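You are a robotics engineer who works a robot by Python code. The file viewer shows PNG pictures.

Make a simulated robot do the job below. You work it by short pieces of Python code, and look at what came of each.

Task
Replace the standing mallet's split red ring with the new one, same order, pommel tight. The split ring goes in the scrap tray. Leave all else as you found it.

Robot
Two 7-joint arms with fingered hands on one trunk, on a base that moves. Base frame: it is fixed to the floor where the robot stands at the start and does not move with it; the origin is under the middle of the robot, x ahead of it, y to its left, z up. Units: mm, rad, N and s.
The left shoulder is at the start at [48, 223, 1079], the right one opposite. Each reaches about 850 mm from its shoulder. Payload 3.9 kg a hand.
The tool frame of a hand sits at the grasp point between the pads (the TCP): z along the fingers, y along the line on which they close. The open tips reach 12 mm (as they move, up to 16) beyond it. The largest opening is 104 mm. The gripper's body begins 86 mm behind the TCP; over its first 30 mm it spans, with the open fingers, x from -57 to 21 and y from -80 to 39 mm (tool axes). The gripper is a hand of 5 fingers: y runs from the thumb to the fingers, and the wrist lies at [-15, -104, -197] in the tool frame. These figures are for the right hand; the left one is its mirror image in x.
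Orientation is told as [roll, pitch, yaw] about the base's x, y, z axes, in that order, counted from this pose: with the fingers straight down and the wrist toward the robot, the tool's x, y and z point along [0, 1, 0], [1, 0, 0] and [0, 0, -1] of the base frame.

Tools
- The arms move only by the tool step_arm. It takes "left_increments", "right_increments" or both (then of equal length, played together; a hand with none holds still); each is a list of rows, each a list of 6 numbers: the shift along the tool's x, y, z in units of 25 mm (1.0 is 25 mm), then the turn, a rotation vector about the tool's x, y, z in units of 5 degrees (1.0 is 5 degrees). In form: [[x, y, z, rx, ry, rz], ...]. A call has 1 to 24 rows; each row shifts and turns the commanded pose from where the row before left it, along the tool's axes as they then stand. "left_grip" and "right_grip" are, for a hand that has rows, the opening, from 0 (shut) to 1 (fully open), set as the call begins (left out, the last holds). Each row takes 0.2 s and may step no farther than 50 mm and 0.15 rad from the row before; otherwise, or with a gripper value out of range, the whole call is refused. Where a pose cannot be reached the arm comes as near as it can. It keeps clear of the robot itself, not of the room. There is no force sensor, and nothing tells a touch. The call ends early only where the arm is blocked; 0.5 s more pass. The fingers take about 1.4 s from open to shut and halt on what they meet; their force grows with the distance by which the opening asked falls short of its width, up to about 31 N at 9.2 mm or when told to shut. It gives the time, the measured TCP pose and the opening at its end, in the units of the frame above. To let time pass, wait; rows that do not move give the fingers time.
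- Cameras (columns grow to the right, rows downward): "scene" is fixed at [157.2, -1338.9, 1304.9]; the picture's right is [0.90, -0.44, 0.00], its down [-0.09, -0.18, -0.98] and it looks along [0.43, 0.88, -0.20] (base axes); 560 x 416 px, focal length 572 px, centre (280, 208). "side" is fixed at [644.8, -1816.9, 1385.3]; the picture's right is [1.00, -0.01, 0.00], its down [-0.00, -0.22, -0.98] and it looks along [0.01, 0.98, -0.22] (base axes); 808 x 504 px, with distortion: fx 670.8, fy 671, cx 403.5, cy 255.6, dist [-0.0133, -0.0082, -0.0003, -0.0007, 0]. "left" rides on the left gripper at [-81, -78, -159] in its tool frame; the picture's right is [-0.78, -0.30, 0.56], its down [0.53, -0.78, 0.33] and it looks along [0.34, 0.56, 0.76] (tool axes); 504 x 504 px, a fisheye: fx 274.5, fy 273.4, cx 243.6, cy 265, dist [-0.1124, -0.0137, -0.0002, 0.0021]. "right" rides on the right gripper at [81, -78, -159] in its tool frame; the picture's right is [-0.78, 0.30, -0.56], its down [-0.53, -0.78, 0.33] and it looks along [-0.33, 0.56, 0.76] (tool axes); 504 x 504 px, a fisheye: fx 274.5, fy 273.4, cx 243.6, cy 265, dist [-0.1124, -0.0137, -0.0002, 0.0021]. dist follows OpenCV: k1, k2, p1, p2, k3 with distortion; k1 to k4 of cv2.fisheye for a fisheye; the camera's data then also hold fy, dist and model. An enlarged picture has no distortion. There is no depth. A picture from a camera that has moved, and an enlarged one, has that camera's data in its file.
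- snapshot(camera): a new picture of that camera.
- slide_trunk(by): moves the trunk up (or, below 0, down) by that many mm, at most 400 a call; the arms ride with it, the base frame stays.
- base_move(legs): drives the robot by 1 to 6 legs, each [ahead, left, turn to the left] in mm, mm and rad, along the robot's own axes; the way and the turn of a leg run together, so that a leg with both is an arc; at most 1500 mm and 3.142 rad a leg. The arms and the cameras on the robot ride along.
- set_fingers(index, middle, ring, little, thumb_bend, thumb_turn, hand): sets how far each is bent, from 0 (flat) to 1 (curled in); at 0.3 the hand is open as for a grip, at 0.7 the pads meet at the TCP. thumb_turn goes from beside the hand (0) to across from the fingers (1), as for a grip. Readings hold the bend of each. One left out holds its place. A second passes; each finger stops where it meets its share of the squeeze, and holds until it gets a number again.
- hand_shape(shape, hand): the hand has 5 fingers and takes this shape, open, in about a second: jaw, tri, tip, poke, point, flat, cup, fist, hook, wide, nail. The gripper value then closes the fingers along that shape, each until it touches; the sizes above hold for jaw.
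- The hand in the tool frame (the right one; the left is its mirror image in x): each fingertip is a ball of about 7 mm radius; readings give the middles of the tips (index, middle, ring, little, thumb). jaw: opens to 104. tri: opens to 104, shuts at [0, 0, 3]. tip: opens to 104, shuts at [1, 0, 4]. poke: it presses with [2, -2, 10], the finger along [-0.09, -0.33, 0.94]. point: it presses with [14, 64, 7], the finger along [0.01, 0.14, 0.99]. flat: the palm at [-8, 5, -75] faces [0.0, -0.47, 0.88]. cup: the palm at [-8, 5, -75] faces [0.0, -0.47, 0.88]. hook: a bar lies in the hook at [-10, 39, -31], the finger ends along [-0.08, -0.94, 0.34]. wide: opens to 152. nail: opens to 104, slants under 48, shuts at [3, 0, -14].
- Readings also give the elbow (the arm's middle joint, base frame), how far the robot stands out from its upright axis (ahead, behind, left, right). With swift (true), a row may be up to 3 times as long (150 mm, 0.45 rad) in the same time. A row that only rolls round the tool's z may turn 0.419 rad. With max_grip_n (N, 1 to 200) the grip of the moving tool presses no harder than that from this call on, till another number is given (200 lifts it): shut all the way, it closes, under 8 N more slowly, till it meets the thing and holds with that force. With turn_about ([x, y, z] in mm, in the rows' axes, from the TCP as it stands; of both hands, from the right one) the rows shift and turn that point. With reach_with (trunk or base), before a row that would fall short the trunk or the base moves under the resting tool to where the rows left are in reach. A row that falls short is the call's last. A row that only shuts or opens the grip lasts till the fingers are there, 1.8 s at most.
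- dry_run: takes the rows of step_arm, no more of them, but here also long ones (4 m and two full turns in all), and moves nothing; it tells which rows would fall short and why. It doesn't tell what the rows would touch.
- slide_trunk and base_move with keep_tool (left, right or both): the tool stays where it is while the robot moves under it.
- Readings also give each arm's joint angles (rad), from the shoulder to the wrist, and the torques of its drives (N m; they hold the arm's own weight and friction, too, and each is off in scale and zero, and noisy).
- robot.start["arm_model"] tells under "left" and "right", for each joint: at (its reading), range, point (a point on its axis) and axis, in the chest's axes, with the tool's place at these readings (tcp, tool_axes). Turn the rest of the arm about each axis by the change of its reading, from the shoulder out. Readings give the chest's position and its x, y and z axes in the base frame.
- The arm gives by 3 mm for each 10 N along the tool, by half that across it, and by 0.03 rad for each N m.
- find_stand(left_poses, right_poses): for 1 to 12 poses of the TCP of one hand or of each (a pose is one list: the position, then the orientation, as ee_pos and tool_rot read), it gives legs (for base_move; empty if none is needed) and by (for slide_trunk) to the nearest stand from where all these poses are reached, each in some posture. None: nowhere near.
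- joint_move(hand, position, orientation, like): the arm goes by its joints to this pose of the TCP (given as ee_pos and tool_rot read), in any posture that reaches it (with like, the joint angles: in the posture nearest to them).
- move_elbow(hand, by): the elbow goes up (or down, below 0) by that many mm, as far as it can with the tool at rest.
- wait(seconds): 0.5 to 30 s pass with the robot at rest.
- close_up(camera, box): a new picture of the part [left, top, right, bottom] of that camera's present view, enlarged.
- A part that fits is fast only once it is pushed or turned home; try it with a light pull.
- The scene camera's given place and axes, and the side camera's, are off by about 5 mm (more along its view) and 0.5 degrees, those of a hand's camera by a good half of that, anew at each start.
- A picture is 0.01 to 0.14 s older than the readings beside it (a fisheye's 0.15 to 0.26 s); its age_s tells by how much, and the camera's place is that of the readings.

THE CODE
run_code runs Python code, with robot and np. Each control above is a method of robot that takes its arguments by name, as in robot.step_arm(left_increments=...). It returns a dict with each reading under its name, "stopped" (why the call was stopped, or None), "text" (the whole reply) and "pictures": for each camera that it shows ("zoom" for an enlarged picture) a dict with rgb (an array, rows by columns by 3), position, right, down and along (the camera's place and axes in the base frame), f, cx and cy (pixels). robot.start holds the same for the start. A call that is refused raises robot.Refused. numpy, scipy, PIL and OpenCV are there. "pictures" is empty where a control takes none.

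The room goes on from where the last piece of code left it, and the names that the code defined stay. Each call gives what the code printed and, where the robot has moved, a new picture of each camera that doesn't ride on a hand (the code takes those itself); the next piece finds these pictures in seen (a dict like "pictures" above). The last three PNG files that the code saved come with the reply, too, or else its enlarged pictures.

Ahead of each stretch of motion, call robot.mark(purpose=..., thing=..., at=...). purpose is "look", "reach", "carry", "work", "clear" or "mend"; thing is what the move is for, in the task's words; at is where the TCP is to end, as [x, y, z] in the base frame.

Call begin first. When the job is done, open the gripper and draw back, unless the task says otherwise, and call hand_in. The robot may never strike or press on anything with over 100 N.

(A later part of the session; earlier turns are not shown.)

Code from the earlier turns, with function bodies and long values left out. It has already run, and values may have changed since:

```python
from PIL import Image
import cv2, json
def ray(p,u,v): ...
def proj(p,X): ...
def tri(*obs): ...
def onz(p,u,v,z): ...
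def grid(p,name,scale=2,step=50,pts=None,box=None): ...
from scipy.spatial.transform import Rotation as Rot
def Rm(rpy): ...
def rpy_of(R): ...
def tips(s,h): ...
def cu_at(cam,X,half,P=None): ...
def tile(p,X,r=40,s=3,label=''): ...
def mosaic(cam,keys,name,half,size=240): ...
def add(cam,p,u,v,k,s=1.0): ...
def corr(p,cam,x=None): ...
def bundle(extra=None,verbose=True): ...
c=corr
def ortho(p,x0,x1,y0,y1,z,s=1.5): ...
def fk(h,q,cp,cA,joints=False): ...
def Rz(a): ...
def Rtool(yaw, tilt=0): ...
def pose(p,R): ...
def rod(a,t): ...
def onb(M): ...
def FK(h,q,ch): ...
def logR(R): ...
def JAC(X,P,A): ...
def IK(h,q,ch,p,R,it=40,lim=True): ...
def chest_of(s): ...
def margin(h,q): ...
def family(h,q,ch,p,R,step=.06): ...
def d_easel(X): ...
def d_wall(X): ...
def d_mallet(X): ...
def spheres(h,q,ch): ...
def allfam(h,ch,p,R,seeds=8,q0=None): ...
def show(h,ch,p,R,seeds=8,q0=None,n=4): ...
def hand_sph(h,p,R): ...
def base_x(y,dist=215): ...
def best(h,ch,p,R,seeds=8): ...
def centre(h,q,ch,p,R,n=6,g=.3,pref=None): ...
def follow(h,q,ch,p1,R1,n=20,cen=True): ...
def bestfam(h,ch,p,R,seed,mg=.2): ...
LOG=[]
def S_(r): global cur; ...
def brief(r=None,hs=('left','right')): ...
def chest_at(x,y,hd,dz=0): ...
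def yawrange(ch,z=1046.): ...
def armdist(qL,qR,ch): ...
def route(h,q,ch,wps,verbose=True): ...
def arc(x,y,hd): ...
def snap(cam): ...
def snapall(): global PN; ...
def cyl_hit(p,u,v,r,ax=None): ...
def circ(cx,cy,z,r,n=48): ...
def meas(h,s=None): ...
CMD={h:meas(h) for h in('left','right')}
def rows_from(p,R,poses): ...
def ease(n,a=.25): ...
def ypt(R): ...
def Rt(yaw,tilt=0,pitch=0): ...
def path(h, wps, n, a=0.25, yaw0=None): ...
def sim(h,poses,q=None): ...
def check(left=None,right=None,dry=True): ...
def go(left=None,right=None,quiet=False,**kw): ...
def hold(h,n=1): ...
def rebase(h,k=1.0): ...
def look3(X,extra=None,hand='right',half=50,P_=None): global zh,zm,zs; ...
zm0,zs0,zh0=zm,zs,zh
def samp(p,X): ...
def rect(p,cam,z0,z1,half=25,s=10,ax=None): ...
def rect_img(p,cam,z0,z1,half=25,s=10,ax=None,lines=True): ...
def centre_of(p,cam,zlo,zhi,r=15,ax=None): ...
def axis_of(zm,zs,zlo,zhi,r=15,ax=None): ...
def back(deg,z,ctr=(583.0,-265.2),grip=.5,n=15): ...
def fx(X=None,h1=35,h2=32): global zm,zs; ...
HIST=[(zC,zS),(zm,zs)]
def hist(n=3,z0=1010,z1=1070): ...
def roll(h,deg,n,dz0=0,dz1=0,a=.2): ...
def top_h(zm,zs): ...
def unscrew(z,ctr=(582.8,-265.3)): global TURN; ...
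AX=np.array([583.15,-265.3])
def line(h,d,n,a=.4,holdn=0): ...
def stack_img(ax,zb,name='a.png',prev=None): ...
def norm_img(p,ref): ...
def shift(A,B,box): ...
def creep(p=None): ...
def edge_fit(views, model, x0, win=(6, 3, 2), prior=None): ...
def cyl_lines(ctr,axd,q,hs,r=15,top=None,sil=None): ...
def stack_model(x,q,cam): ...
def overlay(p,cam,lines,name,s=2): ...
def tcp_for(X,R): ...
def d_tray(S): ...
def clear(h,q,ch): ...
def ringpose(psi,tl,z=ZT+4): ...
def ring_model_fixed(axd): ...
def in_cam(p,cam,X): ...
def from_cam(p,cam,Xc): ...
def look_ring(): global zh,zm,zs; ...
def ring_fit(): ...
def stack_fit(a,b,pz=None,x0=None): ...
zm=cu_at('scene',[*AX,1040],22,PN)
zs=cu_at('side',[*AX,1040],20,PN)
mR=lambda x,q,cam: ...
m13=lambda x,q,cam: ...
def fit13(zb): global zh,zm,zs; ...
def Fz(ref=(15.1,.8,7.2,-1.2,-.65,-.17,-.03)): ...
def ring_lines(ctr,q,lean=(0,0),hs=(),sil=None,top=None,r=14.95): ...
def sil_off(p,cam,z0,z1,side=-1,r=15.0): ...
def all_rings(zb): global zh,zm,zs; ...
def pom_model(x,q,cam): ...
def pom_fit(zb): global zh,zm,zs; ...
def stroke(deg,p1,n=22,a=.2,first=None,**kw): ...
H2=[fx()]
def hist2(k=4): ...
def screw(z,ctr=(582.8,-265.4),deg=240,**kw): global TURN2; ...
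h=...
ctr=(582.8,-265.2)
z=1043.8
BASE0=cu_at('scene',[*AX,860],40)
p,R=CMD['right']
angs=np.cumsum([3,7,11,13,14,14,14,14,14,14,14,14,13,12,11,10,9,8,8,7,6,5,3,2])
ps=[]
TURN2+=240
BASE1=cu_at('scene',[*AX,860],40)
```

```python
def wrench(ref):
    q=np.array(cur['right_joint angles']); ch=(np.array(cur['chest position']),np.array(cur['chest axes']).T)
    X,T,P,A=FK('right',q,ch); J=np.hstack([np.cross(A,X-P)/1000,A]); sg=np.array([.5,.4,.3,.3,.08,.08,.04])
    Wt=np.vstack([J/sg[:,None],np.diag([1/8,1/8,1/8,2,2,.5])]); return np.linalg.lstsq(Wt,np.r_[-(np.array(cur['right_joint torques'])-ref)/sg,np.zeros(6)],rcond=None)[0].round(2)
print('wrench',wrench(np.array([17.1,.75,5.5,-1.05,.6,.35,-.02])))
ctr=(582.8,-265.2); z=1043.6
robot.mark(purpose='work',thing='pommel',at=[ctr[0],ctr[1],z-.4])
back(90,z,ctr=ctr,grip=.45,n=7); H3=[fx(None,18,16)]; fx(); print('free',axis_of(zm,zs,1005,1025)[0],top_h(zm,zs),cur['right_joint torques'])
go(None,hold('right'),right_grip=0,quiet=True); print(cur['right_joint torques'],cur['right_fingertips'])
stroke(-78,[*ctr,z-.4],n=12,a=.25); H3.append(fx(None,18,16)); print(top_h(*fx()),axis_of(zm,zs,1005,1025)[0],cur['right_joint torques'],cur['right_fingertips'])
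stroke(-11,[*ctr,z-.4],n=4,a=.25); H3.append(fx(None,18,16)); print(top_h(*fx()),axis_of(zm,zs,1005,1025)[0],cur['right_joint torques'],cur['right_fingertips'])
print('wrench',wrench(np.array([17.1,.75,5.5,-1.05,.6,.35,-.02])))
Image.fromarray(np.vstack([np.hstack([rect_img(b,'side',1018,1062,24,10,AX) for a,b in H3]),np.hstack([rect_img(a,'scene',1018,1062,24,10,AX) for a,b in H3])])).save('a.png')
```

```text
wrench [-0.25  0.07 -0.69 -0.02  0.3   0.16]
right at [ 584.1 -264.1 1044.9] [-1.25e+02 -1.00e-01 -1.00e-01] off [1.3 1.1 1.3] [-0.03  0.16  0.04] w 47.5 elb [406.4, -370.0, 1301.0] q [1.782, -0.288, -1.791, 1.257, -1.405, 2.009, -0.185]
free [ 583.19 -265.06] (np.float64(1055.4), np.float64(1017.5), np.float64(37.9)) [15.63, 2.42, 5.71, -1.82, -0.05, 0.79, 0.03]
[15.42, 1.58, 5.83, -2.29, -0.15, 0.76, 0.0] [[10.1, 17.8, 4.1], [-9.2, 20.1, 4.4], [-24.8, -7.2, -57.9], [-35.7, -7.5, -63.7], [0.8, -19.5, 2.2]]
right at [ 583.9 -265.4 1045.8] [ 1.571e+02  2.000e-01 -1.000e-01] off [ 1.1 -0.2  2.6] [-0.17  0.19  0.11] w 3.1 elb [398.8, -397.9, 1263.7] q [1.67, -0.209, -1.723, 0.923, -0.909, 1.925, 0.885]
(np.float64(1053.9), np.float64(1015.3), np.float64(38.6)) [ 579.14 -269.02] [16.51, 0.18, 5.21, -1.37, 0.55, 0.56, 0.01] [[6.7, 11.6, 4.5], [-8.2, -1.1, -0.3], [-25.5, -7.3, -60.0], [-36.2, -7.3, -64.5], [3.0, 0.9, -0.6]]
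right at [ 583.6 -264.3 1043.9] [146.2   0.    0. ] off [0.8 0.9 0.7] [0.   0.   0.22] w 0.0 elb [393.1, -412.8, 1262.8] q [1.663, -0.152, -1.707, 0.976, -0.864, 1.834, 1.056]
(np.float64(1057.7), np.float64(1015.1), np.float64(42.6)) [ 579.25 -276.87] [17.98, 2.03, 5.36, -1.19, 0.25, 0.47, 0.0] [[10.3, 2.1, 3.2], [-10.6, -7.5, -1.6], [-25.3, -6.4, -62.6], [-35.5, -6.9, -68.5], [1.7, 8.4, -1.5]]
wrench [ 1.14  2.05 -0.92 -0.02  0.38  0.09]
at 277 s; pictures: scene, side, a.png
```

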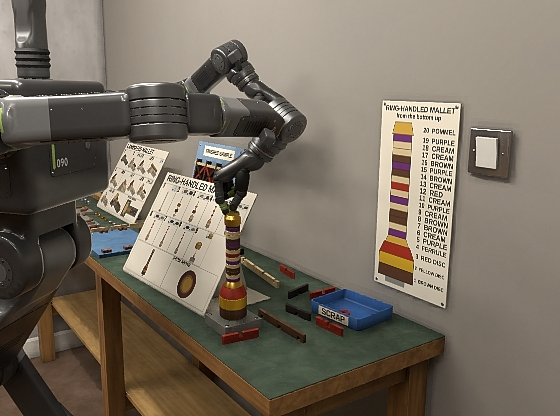

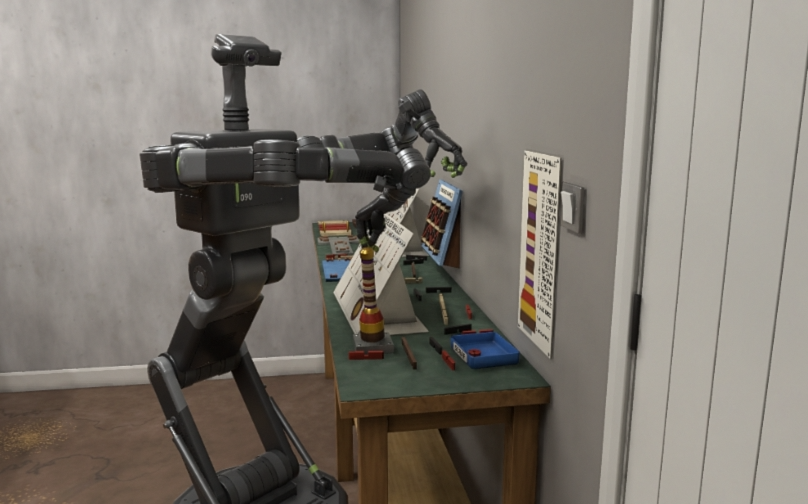

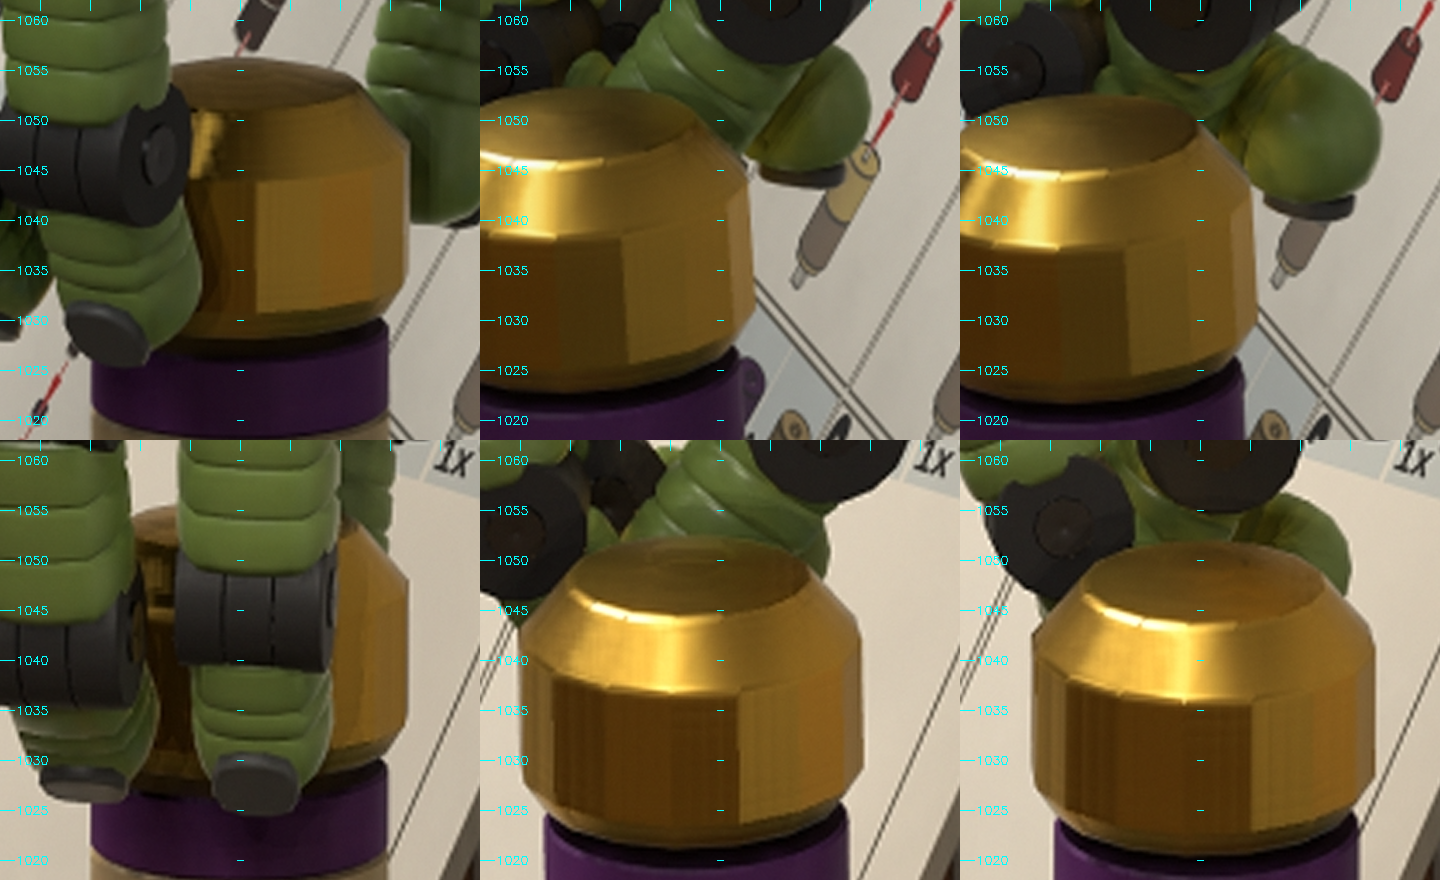

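```python
snapall()
print(cur['text'])
print(tips(cur,'right').round(1))
a=cu_at('scene',[575,-275,950],85,PN); b=cu_at('side',[575,-275,950],75,PN); h=cu_at('right',[572,-285,1030],90,PN)
grid(a,'a.png',2,0,None); grid(b,'b.png',1.5,0,None); grid(h,'c.png',2,0,None)
```

```text
time_s: 277.0
left_ee_pos: [763.6, -74.8, 1189.3]
left_tool_rot: [-0.226, -0.007, -0.435]
left_grip_width: 42.3
left_shape: nail
left_bend: [0.63, 0.93, 0.95, 0.96, 0.41, 1.0]
left_fingertips: [[-1.0, 28.5, -14.1], [8.7, -3.4, -46.6], [24.5, -7.2, -55.0], [35.5, -7.3, -61.9], [-2.7, -29.3, -15.4]]
left_joint angles: [2.053, 1.464, -1.557, 2.152, 1.452, -1.415, 1.042]
left_joint torques: [7.55, -4.5, 7.43, -2.25, -0.55, 0.55, 0.12]
left_elbow: [639.9, 297.6, 1264.5]
right_ee_pos: [583.6, -264.3, 1043.9]
right_tool_rot: [0.0, 0.0, 2.552]
right_grip_width: 0.0
right_shape: tri
right_bend: [0.71, 0.75, 1.0, 1.0, 0.72, 1.0]
right_fingertips: [[10.3, 2.1, 3.2], [-10.6, -7.5, -1.6], [-25.3, -6.4, -62.6], [-35.5, -6.9, -68.5], [1.7, 8.4, -1.5]]
right_joint angles: [1.663, -0.152, -1.707, 0.976, -0.864, 1.834, 1.056]
right_joint torques: [17.98, 2.03, 5.36, -1.19, 0.25, 0.47, 0.0]
right_elbow: [393.1, -412.8, 1262.8]
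right joints allow a turn about the tool's z of: [2.443, -4.363]
trunk travel left (down, up): [-352.0, 39.0]
robot x, y, heading: [240.8, -82.5, -0.709]
stands out: [543.0, 333.0, 618.0, 282.0]
chest position: [218.7, -61.6, 1237.1]
chest axes: [[0.7625, -0.647, -0.0073], [0.647, 0.7625, -0.0029], [0.0074, -0.0025, 1.0]]
[[ 576.1 -271.7 1040.7]
 [ 595.7 -259.7 1045.5]
 [ 603.  -246.8 1106.5]
 [ 609.1 -238.6 1112.4]
 [ 575.7 -261.  1045.4]]
at 277 s; pictures: a.png, b.png, c.png
```

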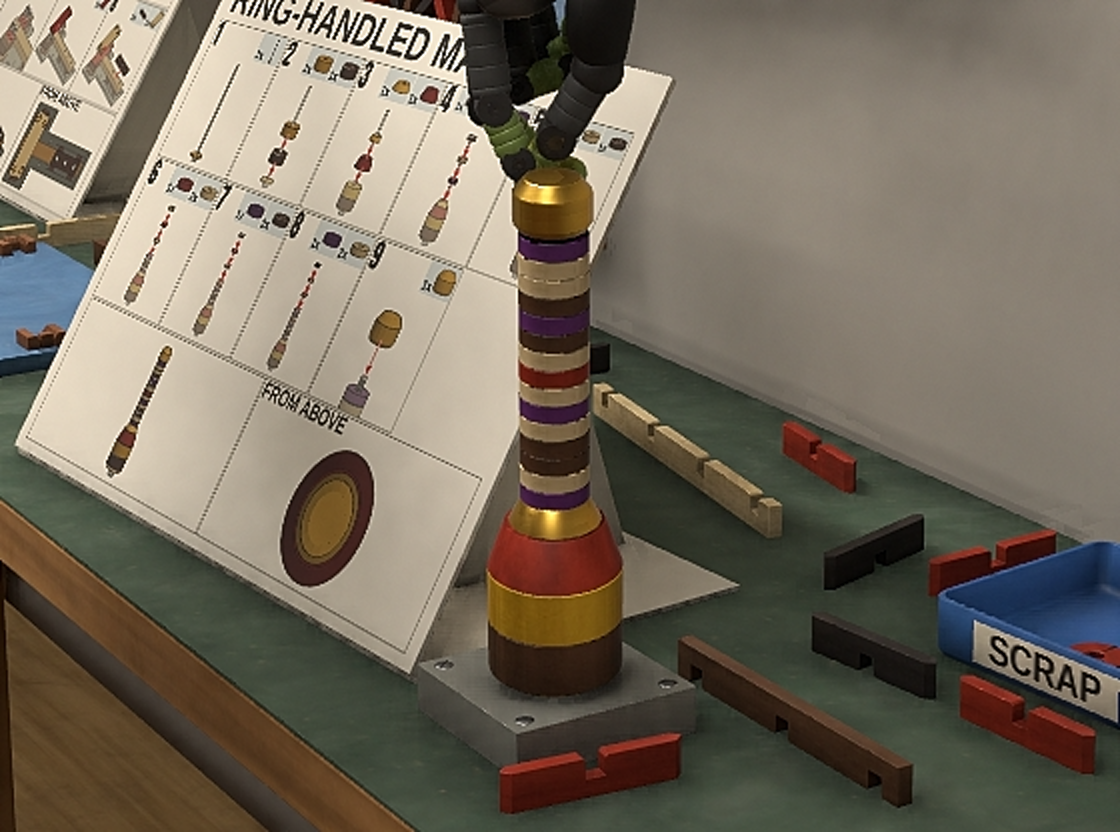

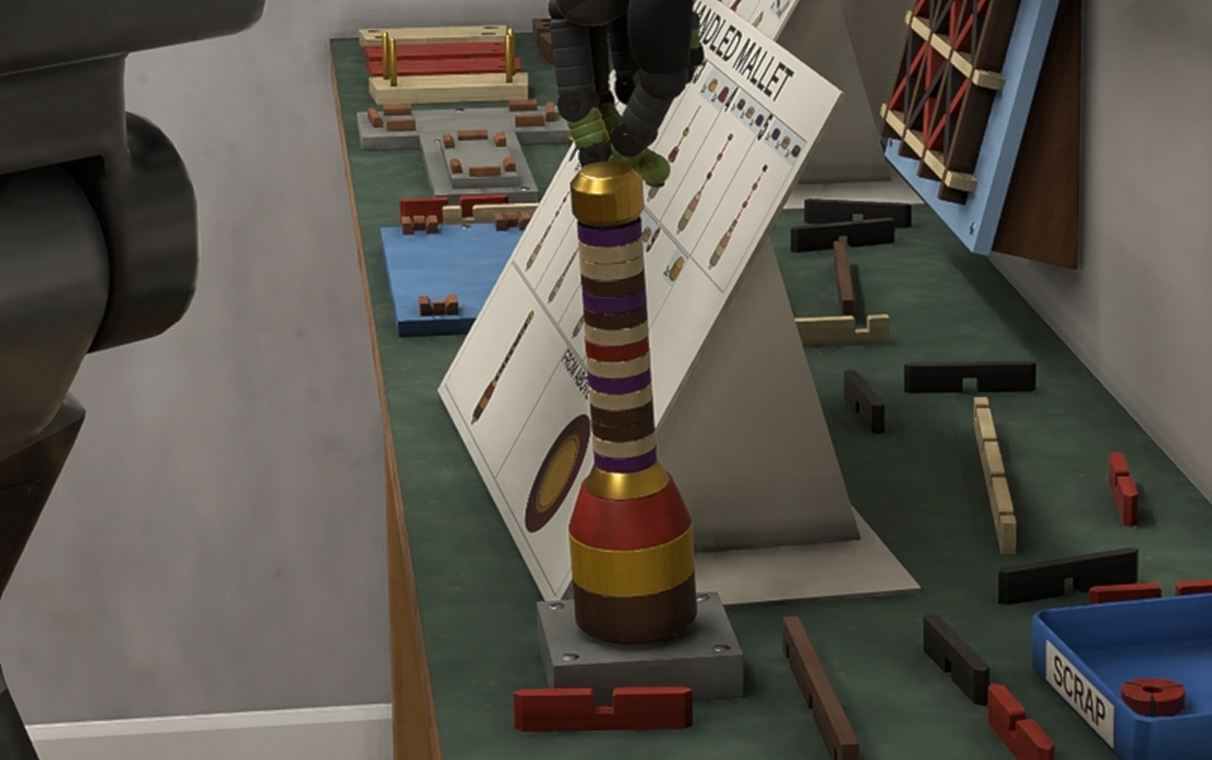

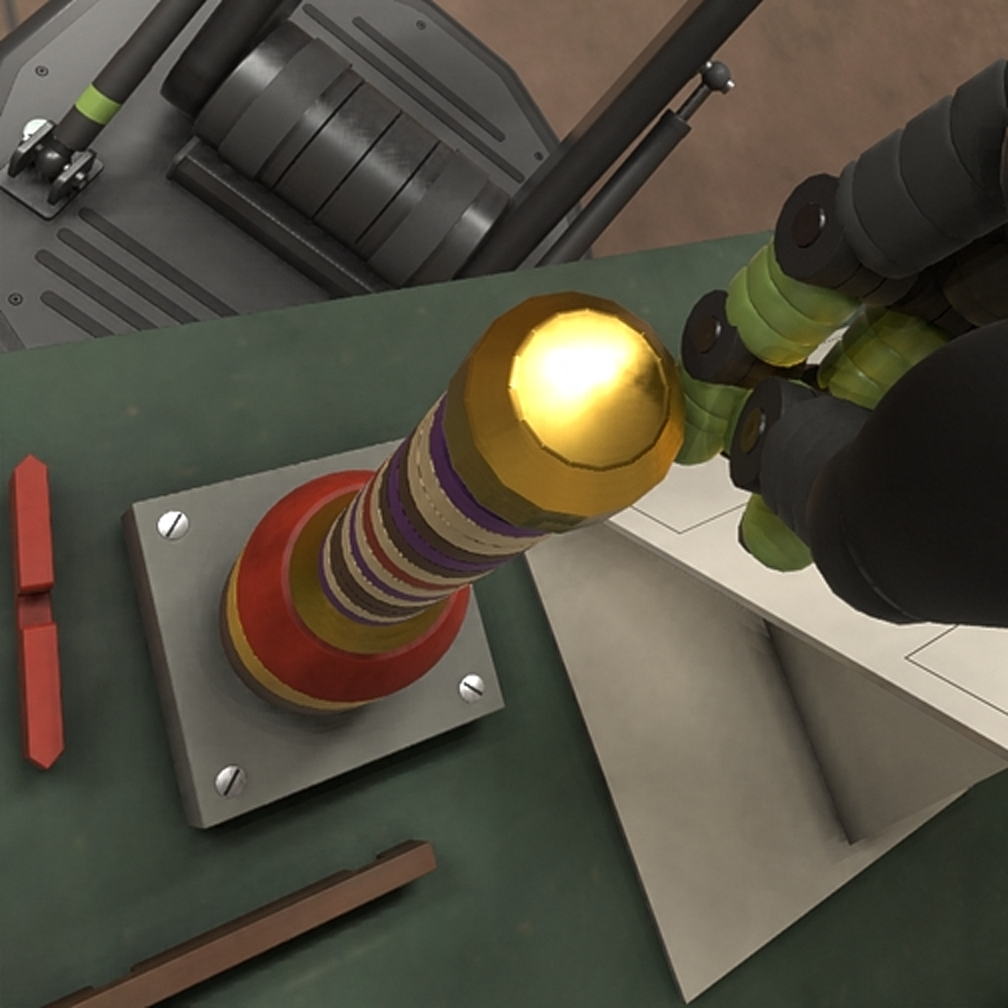

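```python
p,R=CMD['right']; d=np.array([.47,.88,0])*31
PR=line('right',d,10,a=.3)
check(None,PR,False)
robot.mark(purpose='mend',thing='mallet',at=[float(x) for x in p+d])
go(None,PR)
fx([*AX,1030]); print(axis_of(zm,zs,1005,1025),axis_of(zm,zs,925,945)); print(tips(cur,'right').round(1))
snapall(); a=cu_at('scene',[583,-265,950],85,PN); h=cu_at('right',[583,-265,1030],90,PN)
grid(a,'a.png',2,0,None); grid(zs,'b.png',1.5,0,None); grid(h,'c.png',2,0,None)
```

```text
right err 0.000 mg 0.16 [ 1.65 -0.24 -1.71  0.87 -0.86  1.84  1.05] elb [ 407. -383. 1259.] {'easelArm': 170, 'easelHand': 66, 'wallArm': 196, 'wallHand': 227, 'mallet': 102} step 3.9 mm 0.000 rad
arm distance 161
right at [ 599.  -238.1 1044.7] [146.3   0.    0. ] off [ 1.6 -0.2  1.5] [0.   0.   0.33] w 0.0 elb [403.6, -386.2, 1262.0] q [1.655, -0.246, -1.703, 0.874, -0.864, 1.845, 1.054]
(array([ 583.05, -266.51]), np.float64(14.9), np.float64(14.9)) (array([ 588.14, -266.15]), np.float64(15.6), np.float64(15.6))
[[ 591.9 -242.6 1041.5]
 [ 610.8 -233.9 1048.1]
 [ 615.8 -220.1 1110.4]
 [ 625.  -211.1 1114.9]
 [ 591.8 -232.6 1047.2]]
at 280 s; pictures: scene, side, a.png, b.png, c.png
```

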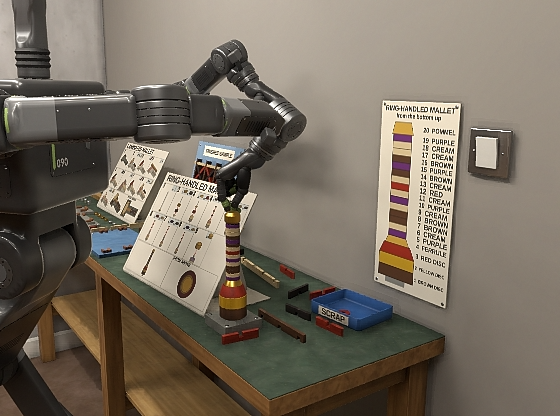

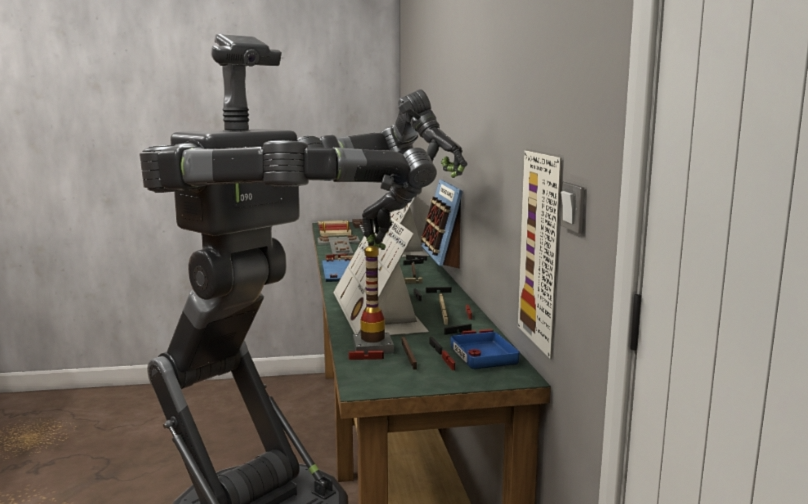

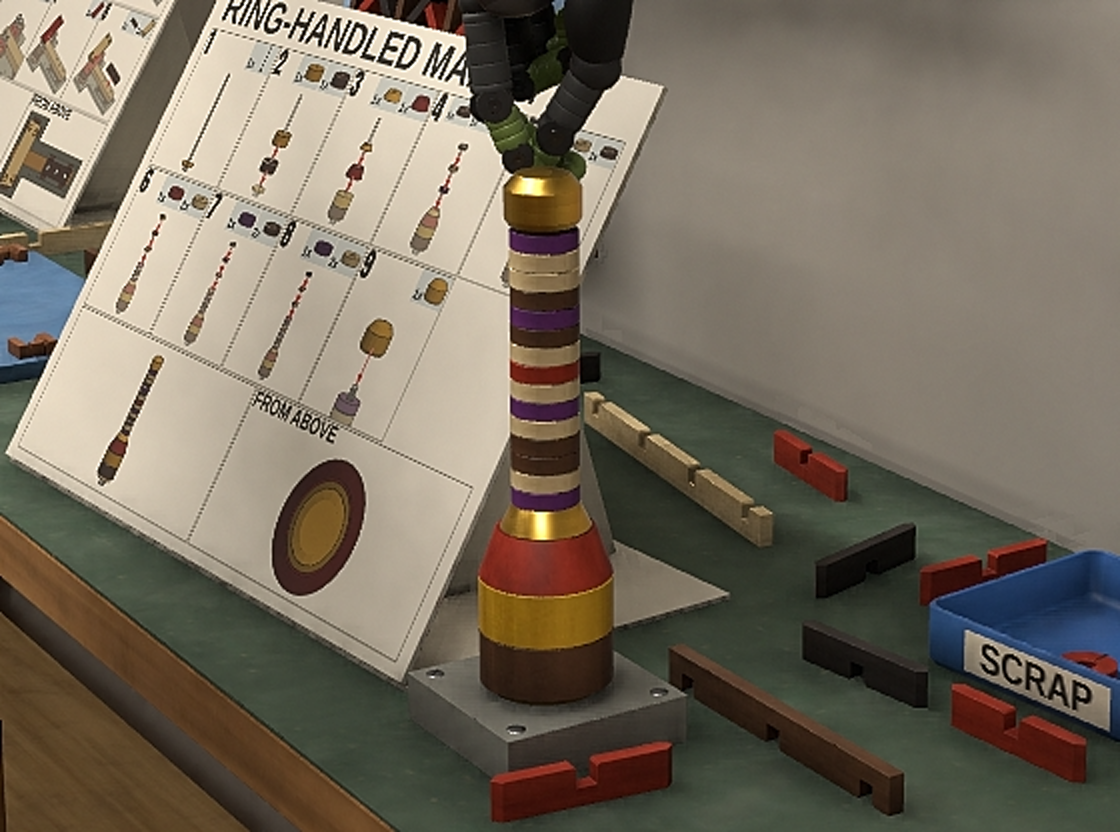

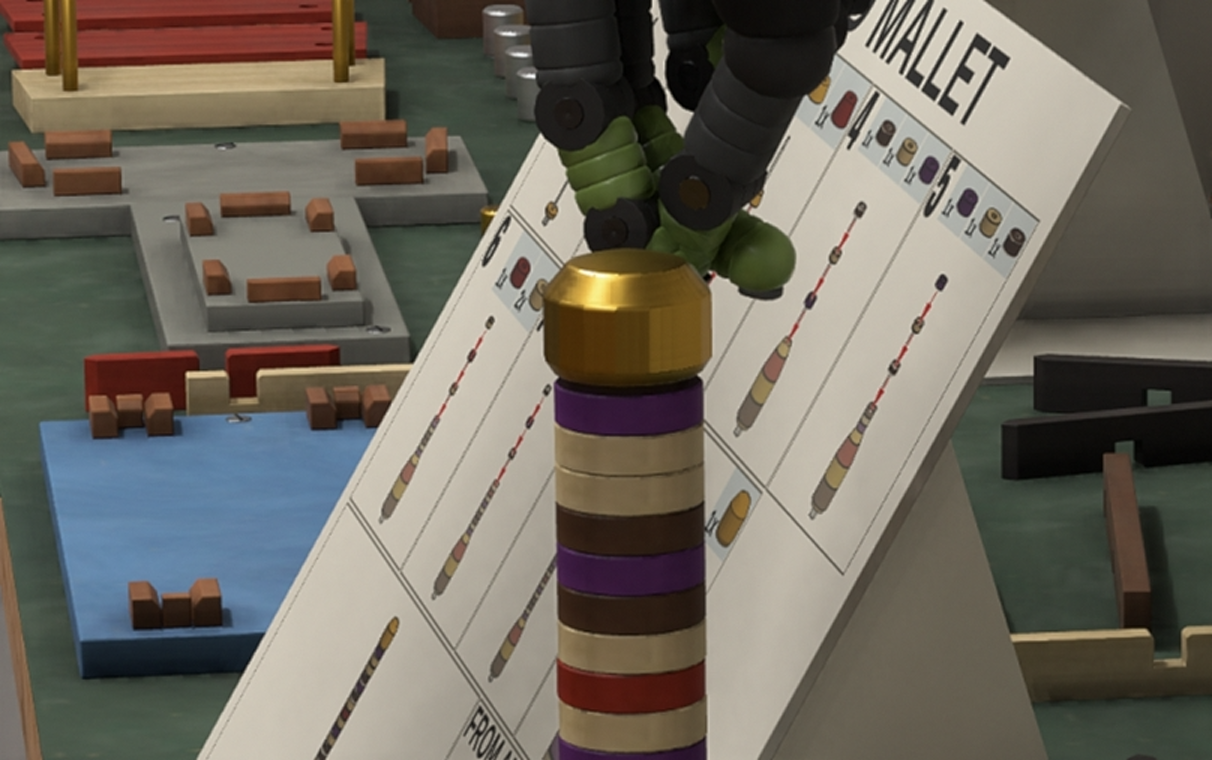

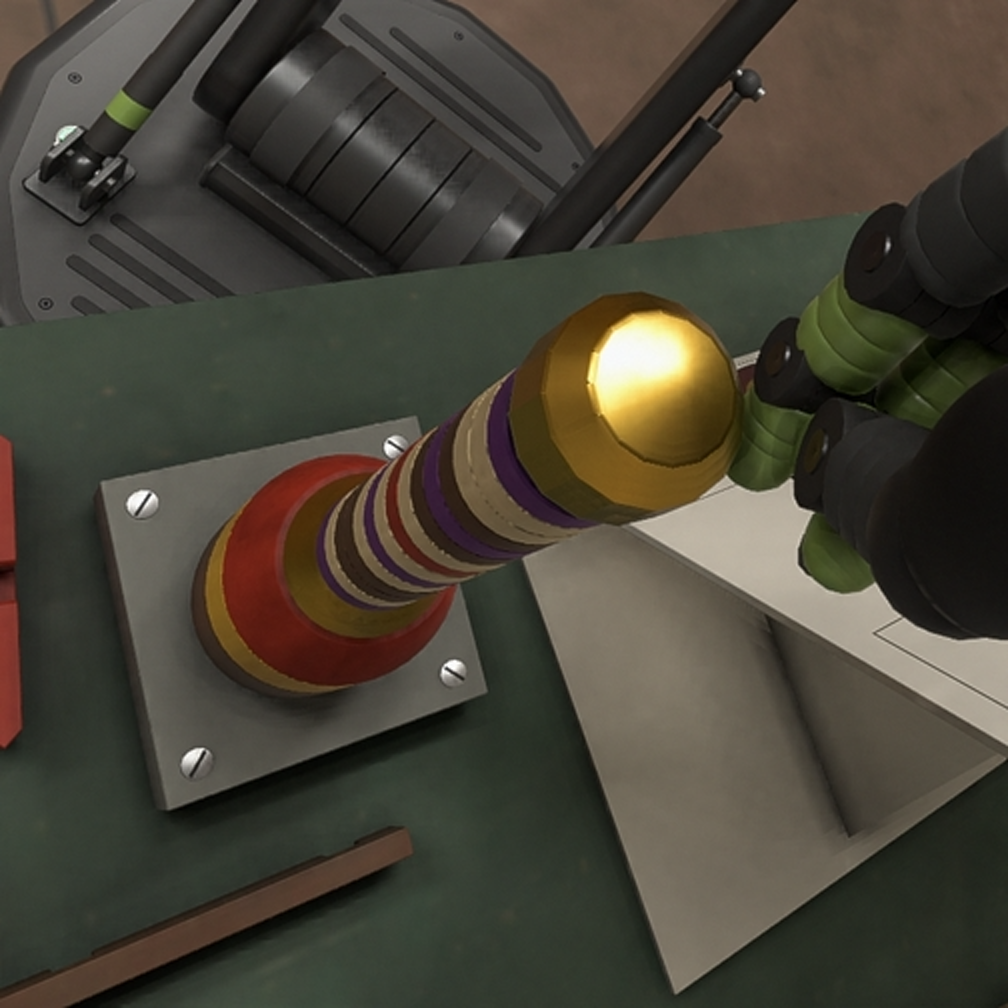

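```python
fx(); print('now',top_h(zm,zs),axis_of(zm,zs,1005,1025)[0]); NOW=(zm,zs)
print(len(HIST))
for a,b in HIST: print(top_h(a,b),axis_of(a,b,1005,1025)[0],b['rgb'].shape,b['f'])
def prof(p,cam,ax):
    im,us,z_,rt=rect(p,cam,1000,1066,3,20,ax); return z_,im.astype(float).mean(1)
ims=[]
for a,b in [HIST[0],NOW,H2[-1],H2[-2]]:
    ax=axis_of(a,b,1005,1025)[0]
    ims.append(np.vstack([rect_img(b,'side',1012,1062,20,9,ax),rect_img(a,'scene',1012,1062,20,9,ax)]))
Image.fromarray(np.hstack(ims)).save('a.png')
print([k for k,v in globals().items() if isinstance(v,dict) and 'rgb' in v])
```

```text
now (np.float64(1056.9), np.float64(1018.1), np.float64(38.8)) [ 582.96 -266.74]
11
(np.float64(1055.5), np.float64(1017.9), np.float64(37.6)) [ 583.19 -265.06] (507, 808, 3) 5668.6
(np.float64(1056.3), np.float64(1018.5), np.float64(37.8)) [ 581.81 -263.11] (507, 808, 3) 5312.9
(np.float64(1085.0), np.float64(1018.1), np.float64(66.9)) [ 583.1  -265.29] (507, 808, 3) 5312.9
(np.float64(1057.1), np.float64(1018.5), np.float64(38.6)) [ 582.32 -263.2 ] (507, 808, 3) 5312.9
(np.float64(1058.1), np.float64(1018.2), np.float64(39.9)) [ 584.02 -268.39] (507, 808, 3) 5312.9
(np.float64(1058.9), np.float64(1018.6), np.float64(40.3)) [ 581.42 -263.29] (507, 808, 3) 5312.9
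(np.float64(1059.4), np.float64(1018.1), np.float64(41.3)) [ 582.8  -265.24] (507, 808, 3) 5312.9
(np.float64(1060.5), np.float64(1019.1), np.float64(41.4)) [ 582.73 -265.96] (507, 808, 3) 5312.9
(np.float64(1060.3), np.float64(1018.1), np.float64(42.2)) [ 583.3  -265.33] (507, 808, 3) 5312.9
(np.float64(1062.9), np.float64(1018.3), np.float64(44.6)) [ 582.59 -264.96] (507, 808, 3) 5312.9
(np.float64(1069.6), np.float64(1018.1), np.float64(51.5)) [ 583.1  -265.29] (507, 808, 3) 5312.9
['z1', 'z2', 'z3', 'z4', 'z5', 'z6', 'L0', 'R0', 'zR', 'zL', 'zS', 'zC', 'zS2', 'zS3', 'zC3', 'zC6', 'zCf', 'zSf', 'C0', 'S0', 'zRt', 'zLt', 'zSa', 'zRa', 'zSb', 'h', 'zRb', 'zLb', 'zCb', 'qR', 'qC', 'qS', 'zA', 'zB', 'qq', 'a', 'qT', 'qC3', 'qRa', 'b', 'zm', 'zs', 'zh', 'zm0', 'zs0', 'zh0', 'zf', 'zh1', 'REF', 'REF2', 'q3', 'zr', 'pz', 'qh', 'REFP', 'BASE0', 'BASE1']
at 280 s; pictures: a.png
```

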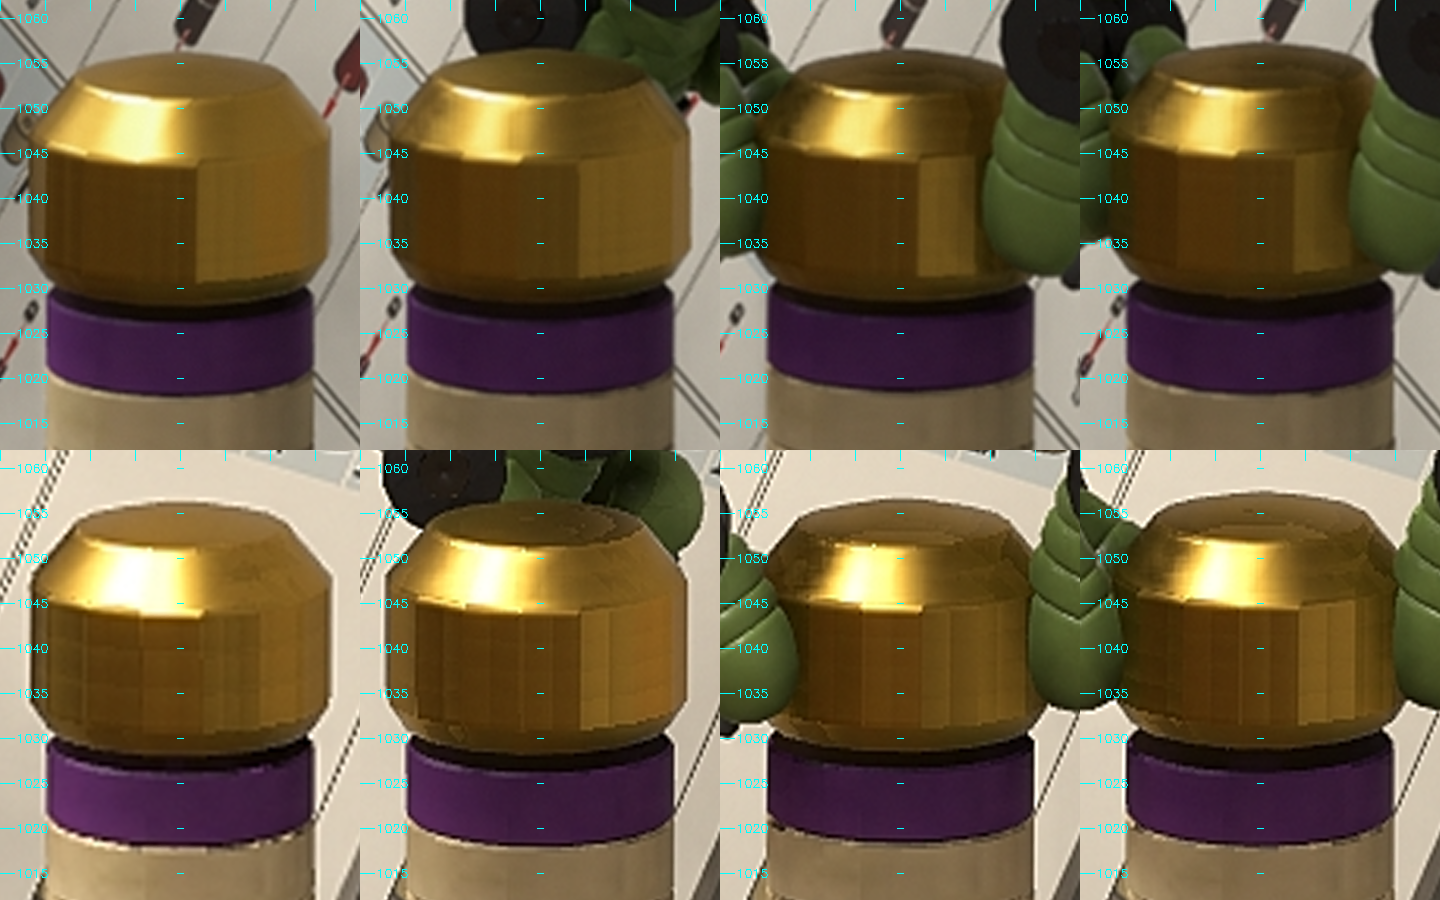

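```python
def edge_z(p,cam,ax,z0,r,far=False,w=1.2,span=50):
    q=c(p,cam); v=q['position'][:2]-ax; v/=np.linalg.norm(v); t=np.array([-v[1],v[0]])
    if far: v=-v
    an=np.radians(np.linspace(-span,span,61)); xy=ax+r*(np.outer(np.cos(an),v)+np.outer(np.sin(an),t))
    dz=np.arange(-w-.5,w+.5,.02); im=p['rgb'].astype(np.float32)
    pts=np.concatenate([np.repeat(xy[None],len(dz),0),np.repeat((z0+dz)[:,None,None],len(an),1)],2).reshape(-1,3)
    uv=proj(q,pts).astype(np.float32).reshape(len(dz),len(an),2)
    col=cv2.remap(im,uv[...,0],uv[...,1],cv2.INTER_CUBIC)
    from scipy.ndimage import gaussian_filter1d
    g=np.linalg.norm(gaussian_filter1d(col,8,axis=0,order=1),axis=2); g=(g/(g.max(0)+1e-6)).mean(1); m=np.abs(dz)<w
    return z0+dz[m][np.argmax(g[m])]
def pom_ax(a,b): return axis_of(a,b,1035.5,1043,16.7)[0]
def report(a,b,name):
    axr=axis_of(a,b,1005,1025)[0]; axp=pom_ax(a,b); out=[]
    for p,cam in((b,'side'),(a,'scene')):
        out.append([edge_z(p,cam,axp,1053.7,12,True),edge_z(p,cam,axp,1053.7,12,False),edge_z(p,cam,axp,1047.3,16.6),edge_z(p,cam,axp,1031.3,13.5),edge_z(p,cam,axr,1021.3,15),edge_z(p,cam,axr,1005.1,15)])
    print(name,'rings',axr,'pommel',axp); print(np.round(out,2))
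report(*HIST[0],'orig'); report(zm0,zs0,'zm0') ; report(*NOW,'now'); report(*fx(),'now2')
a=cu_at('scene',[*AX,870],35); b=cu_at('side',[*AX,870],32)
print('base now',axis_of(a,b,845,865,30), 'lower rings',axis_of(cu_at('scene',[*AX,935],35),cu_at('side',[*AX,935],32),920,950,15))
print('base before (scene only)',centre_of(BASE0,'scene',845,865,30,AX),centre_of(a,'scene',845,865,30,AX))
```

```text
orig rings [ 583.19 -265.06] pommel [ 583.11 -265.54]
[[1053.54 1053.82 1047.56 1031.16 1021.42 1005.38]
 [1053.62 1053.74 1047.42 1031.3  1021.6  1005.56]]
zm0 rings [ 583.91 -265.43] pommel [ 584.06 -266.68]
[[1053.94 1053.92 1047.92 1031.54 1021.66 1005.62]
 [1053.92 1053.88 1048.48 1031.56 1021.72 1005.68]]
now rings [ 582.96 -266.74] pommel [ 582.92 -265.75]
[[1053.64 1053.7  1047.48 1031.16 1021.6  1005.54]
 [1053.52 1053.64 1047.5  1031.16 1021.66 1005.62]]
now2 rings [ 582.96 -266.74] pommel [ 582.92 -265.75]
[[1053.64 1053.7  1047.46 1031.16 1021.62 1005.54]
 [1053.52 1053.64 1047.5  1031.16 1021.66 1005.62]]
base now (array([ 582.86, -266.72]), np.float64(29.4), np.float64(29.4)) lower rings (array([ 582.95, -266.49]), np.float64(14.9), np.float64(14.9))
base before (scene only) (np.float64(-0.15000000000001723), np.float64(29.4), array([ 0.92937999, -0.36912443])) (np.float64(0.24999999999998135), np.float64(29.4), array([ 0.92937999, -0.36912443]))
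at 280 s; pictures: 720_zoom.png, 721_zoom.png, 722_zoom.png
```

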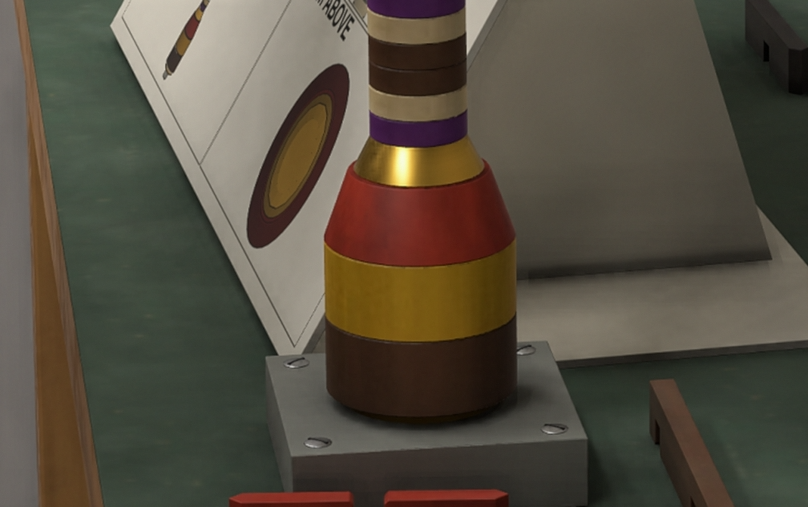

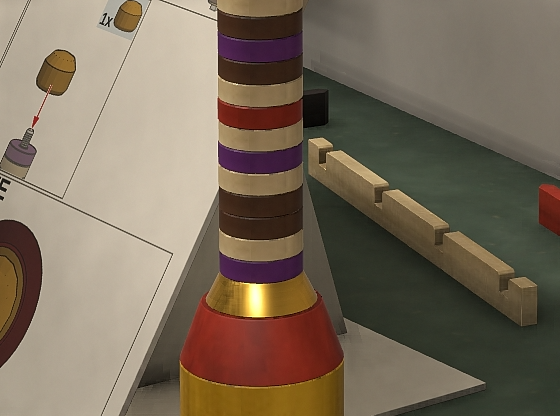

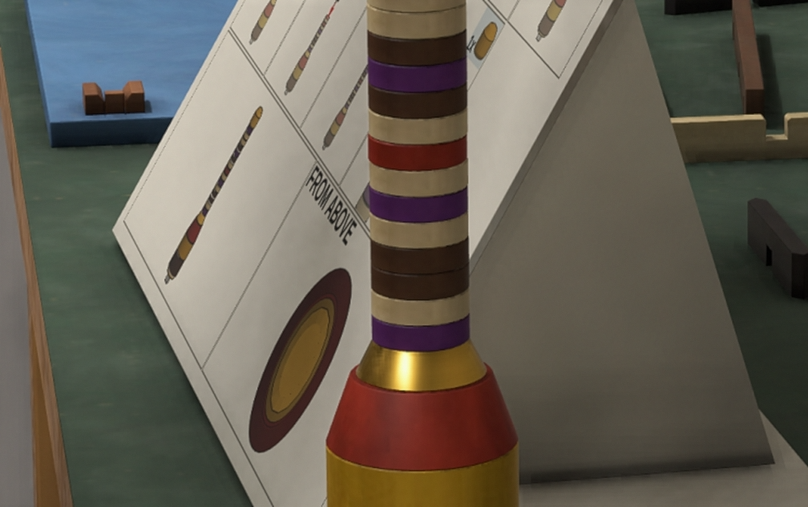

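```python
def facets(a,b):
    axp=pom_ax(a,b); im,us,z_,rt=rect(b,'side',1034,1041.5,17,20,axp); f=im.astype(float).mean(0)
    from scipy.ndimage import gaussian_filter1d
    from scipy.signal import find_peaks
    g=np.linalg.norm(gaussian_filter1d(f,4,axis=0,order=1),axis=1); k,_=find_peaks(g,distance=40); k=[i for i in k if abs(us[i])<12.5]; k=sorted(k,key=lambda i:-g[i])[:3]
    return axp,[(round(float(np.degrees(np.arcsin(us[i]/16.8))),1),round(float(g[i]),2)) for i in k]
H4=[fx(None,18,16)]; print('before',facets(*H4[0]))
BASE2=cu_at('scene',[*AX,860],22)
p,R=CMD['right']; y0=-214
ps=hold('right',4)+path('right',[(590,-251.5,1043.5,y0+3,0,0),(582.5,-265.7,1043.6,y0+24,0,0)],6,.35)
check(None,ps,False)
robot.mark(purpose='mend',thing='pommel',at=[582.5,-265.7,1043.6])
go(None,ps,right_grip=.5)
H4.append(fx(None,18,16)); print('open',facets(*H4[-1]),cur['right_joint torques']); print(tips(cur,'right').round(1))
Image.fromarray(np.vstack([np.hstack([rect_img(b,'side',1018,1062,36,8,AX) for a,b in H4]),np.hstack([rect_img(a,'scene',1018,1062,36,8,AX) for a,b in H4])])).save('a.png')
```

```text
before (array([ 583.02, -265.77]), [(14.6, 2.97), (-31.5, 0.68), (-8.3, 0.42)])
right err 0.000 mg 0.01 [ 1.68 -0.25 -1.74  0.92 -0.98  2.    0.69] elb [ 407. -381. 1266.] {'easelArm': 160, 'easelHand': 66, 'wallArm': 196, 'wallHand': 227, 'mallet': 103} step 11.7 mm 0.092 rad
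arm distance 150
right at [ 583.7 -265.1 1045. ] [ 1.703e+02 -1.000e-01  3.000e-01] off [1.2 0.6 1.4] [ 0.01 -0.29  0.28] w 51.0 elb [407.2, -383.2, 1266.2] q [1.681, -0.251, -1.733, 0.918, -0.984, 1.997, 0.689]
open (array([ 583.02, -265.77]), [(14.6, 2.96), (37.7, 1.6), (-31.5, 0.73)]) [16.95, 1.64, 4.9, -1.36, 0.34, 0.49, -0.06]
[[ 549.4 -267.8 1041.1]
 [ 552.3 -251.2 1041.2]
 [ 594.2 -241.2 1100.2]
 [ 597.3 -230.8 1106.8]
 [ 616.9 -271.  1042.7]]
at 283 s; pictures: scene, side, a.png
```

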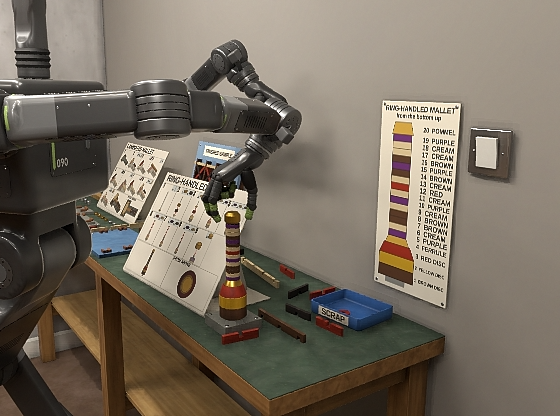

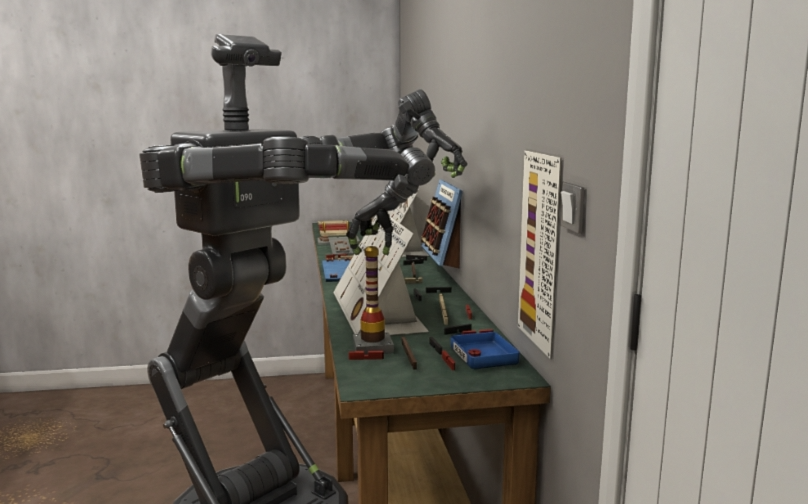

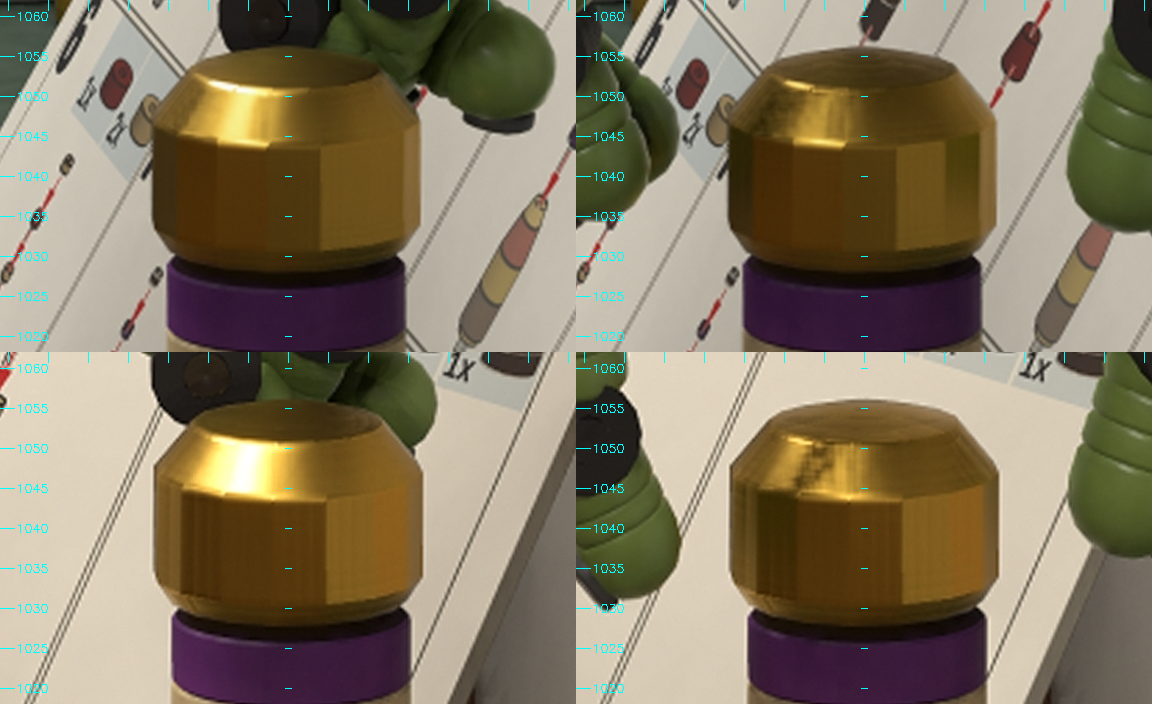

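```python
robot.mark(purpose='work',thing='pommel',at=[582.5,-265.7,1043.4])
print('h',top_h(*fx()))
go(None,hold('right'),right_grip=0,quiet=True); T0=np.array(cur['right_joint torques']); H4.append(fx(None,18,16)); print('gripped',facets(*H4[-1]),T0,cur['right_fingertips'],cur['right_grip_width'])
stroke(-15,[582.5,-265.7,1043.4],n=4,a=.25); H4.append(fx(None,18,16)); print('turned',facets(*H4[-1]),cur['right_joint torques'],cur['right_fingertips'],wrench(T0))
Image.fromarray(np.vstack([np.hstack([rect_img(b,'side',1018,1062,26,9,AX) for a,b in H4[-3:]]),np.hstack([rect_img(a,'scene',1018,1062,26,9,AX) for a,b in H4[-3:]])])).save('a.png')
BASE3=cu_at('scene',[*AX,860],22); Image.fromarray(np.hstack([BASE2['rgb'],BASE3['rgb']])).save('b.png')
```

```text
h (np.float64(1055.7), np.float64(1018.1), np.float64(37.6))
gripped (array([ 584.58, -254.53]), [(27.2, 2.89), (5.4, 2.85), (42.2, 2.02)]) [16.51  0.48  5.01 -1.57  0.47  0.62 -0.07] [[7.6, 20.0, 3.6], [-9.8, 20.4, 3.7], [-24.5, -7.2, -60.4], [-35.7, -7.2, -66.8], [-0.5, -19.0, 2.8]] 22.0
right at [ 583.4 -265.5 1044.6] [ 1.554e+02 -1.000e-01 -3.000e-01] off [0.9 0.2 1.2] [0.22 0.21 0.44] w 21.7 elb [398.9, -398.7, 1261.2] q [1.662, -0.201, -1.71, 0.927, -0.909, 1.918, 0.908]
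turned (array([ 580.46, -266.8 ]), [(23.6, 3.65), (-21.6, 1.62), (-41.0, 1.28)]) [16.57, 0.01, 5.68, -1.51, 0.69, 0.17, 0.0] [[7.9, 19.0, 4.0], [-8.2, 19.7, 4.6], [-24.7, -4.9, -65.3], [-36.6, -6.5, -69.7], [-5.3, -19.4, 1.6]] [-0.55 -1.63 -0.49  0.02  0.15  0.19]
at 286 s; pictures: scene, side, a.png, b.png
```

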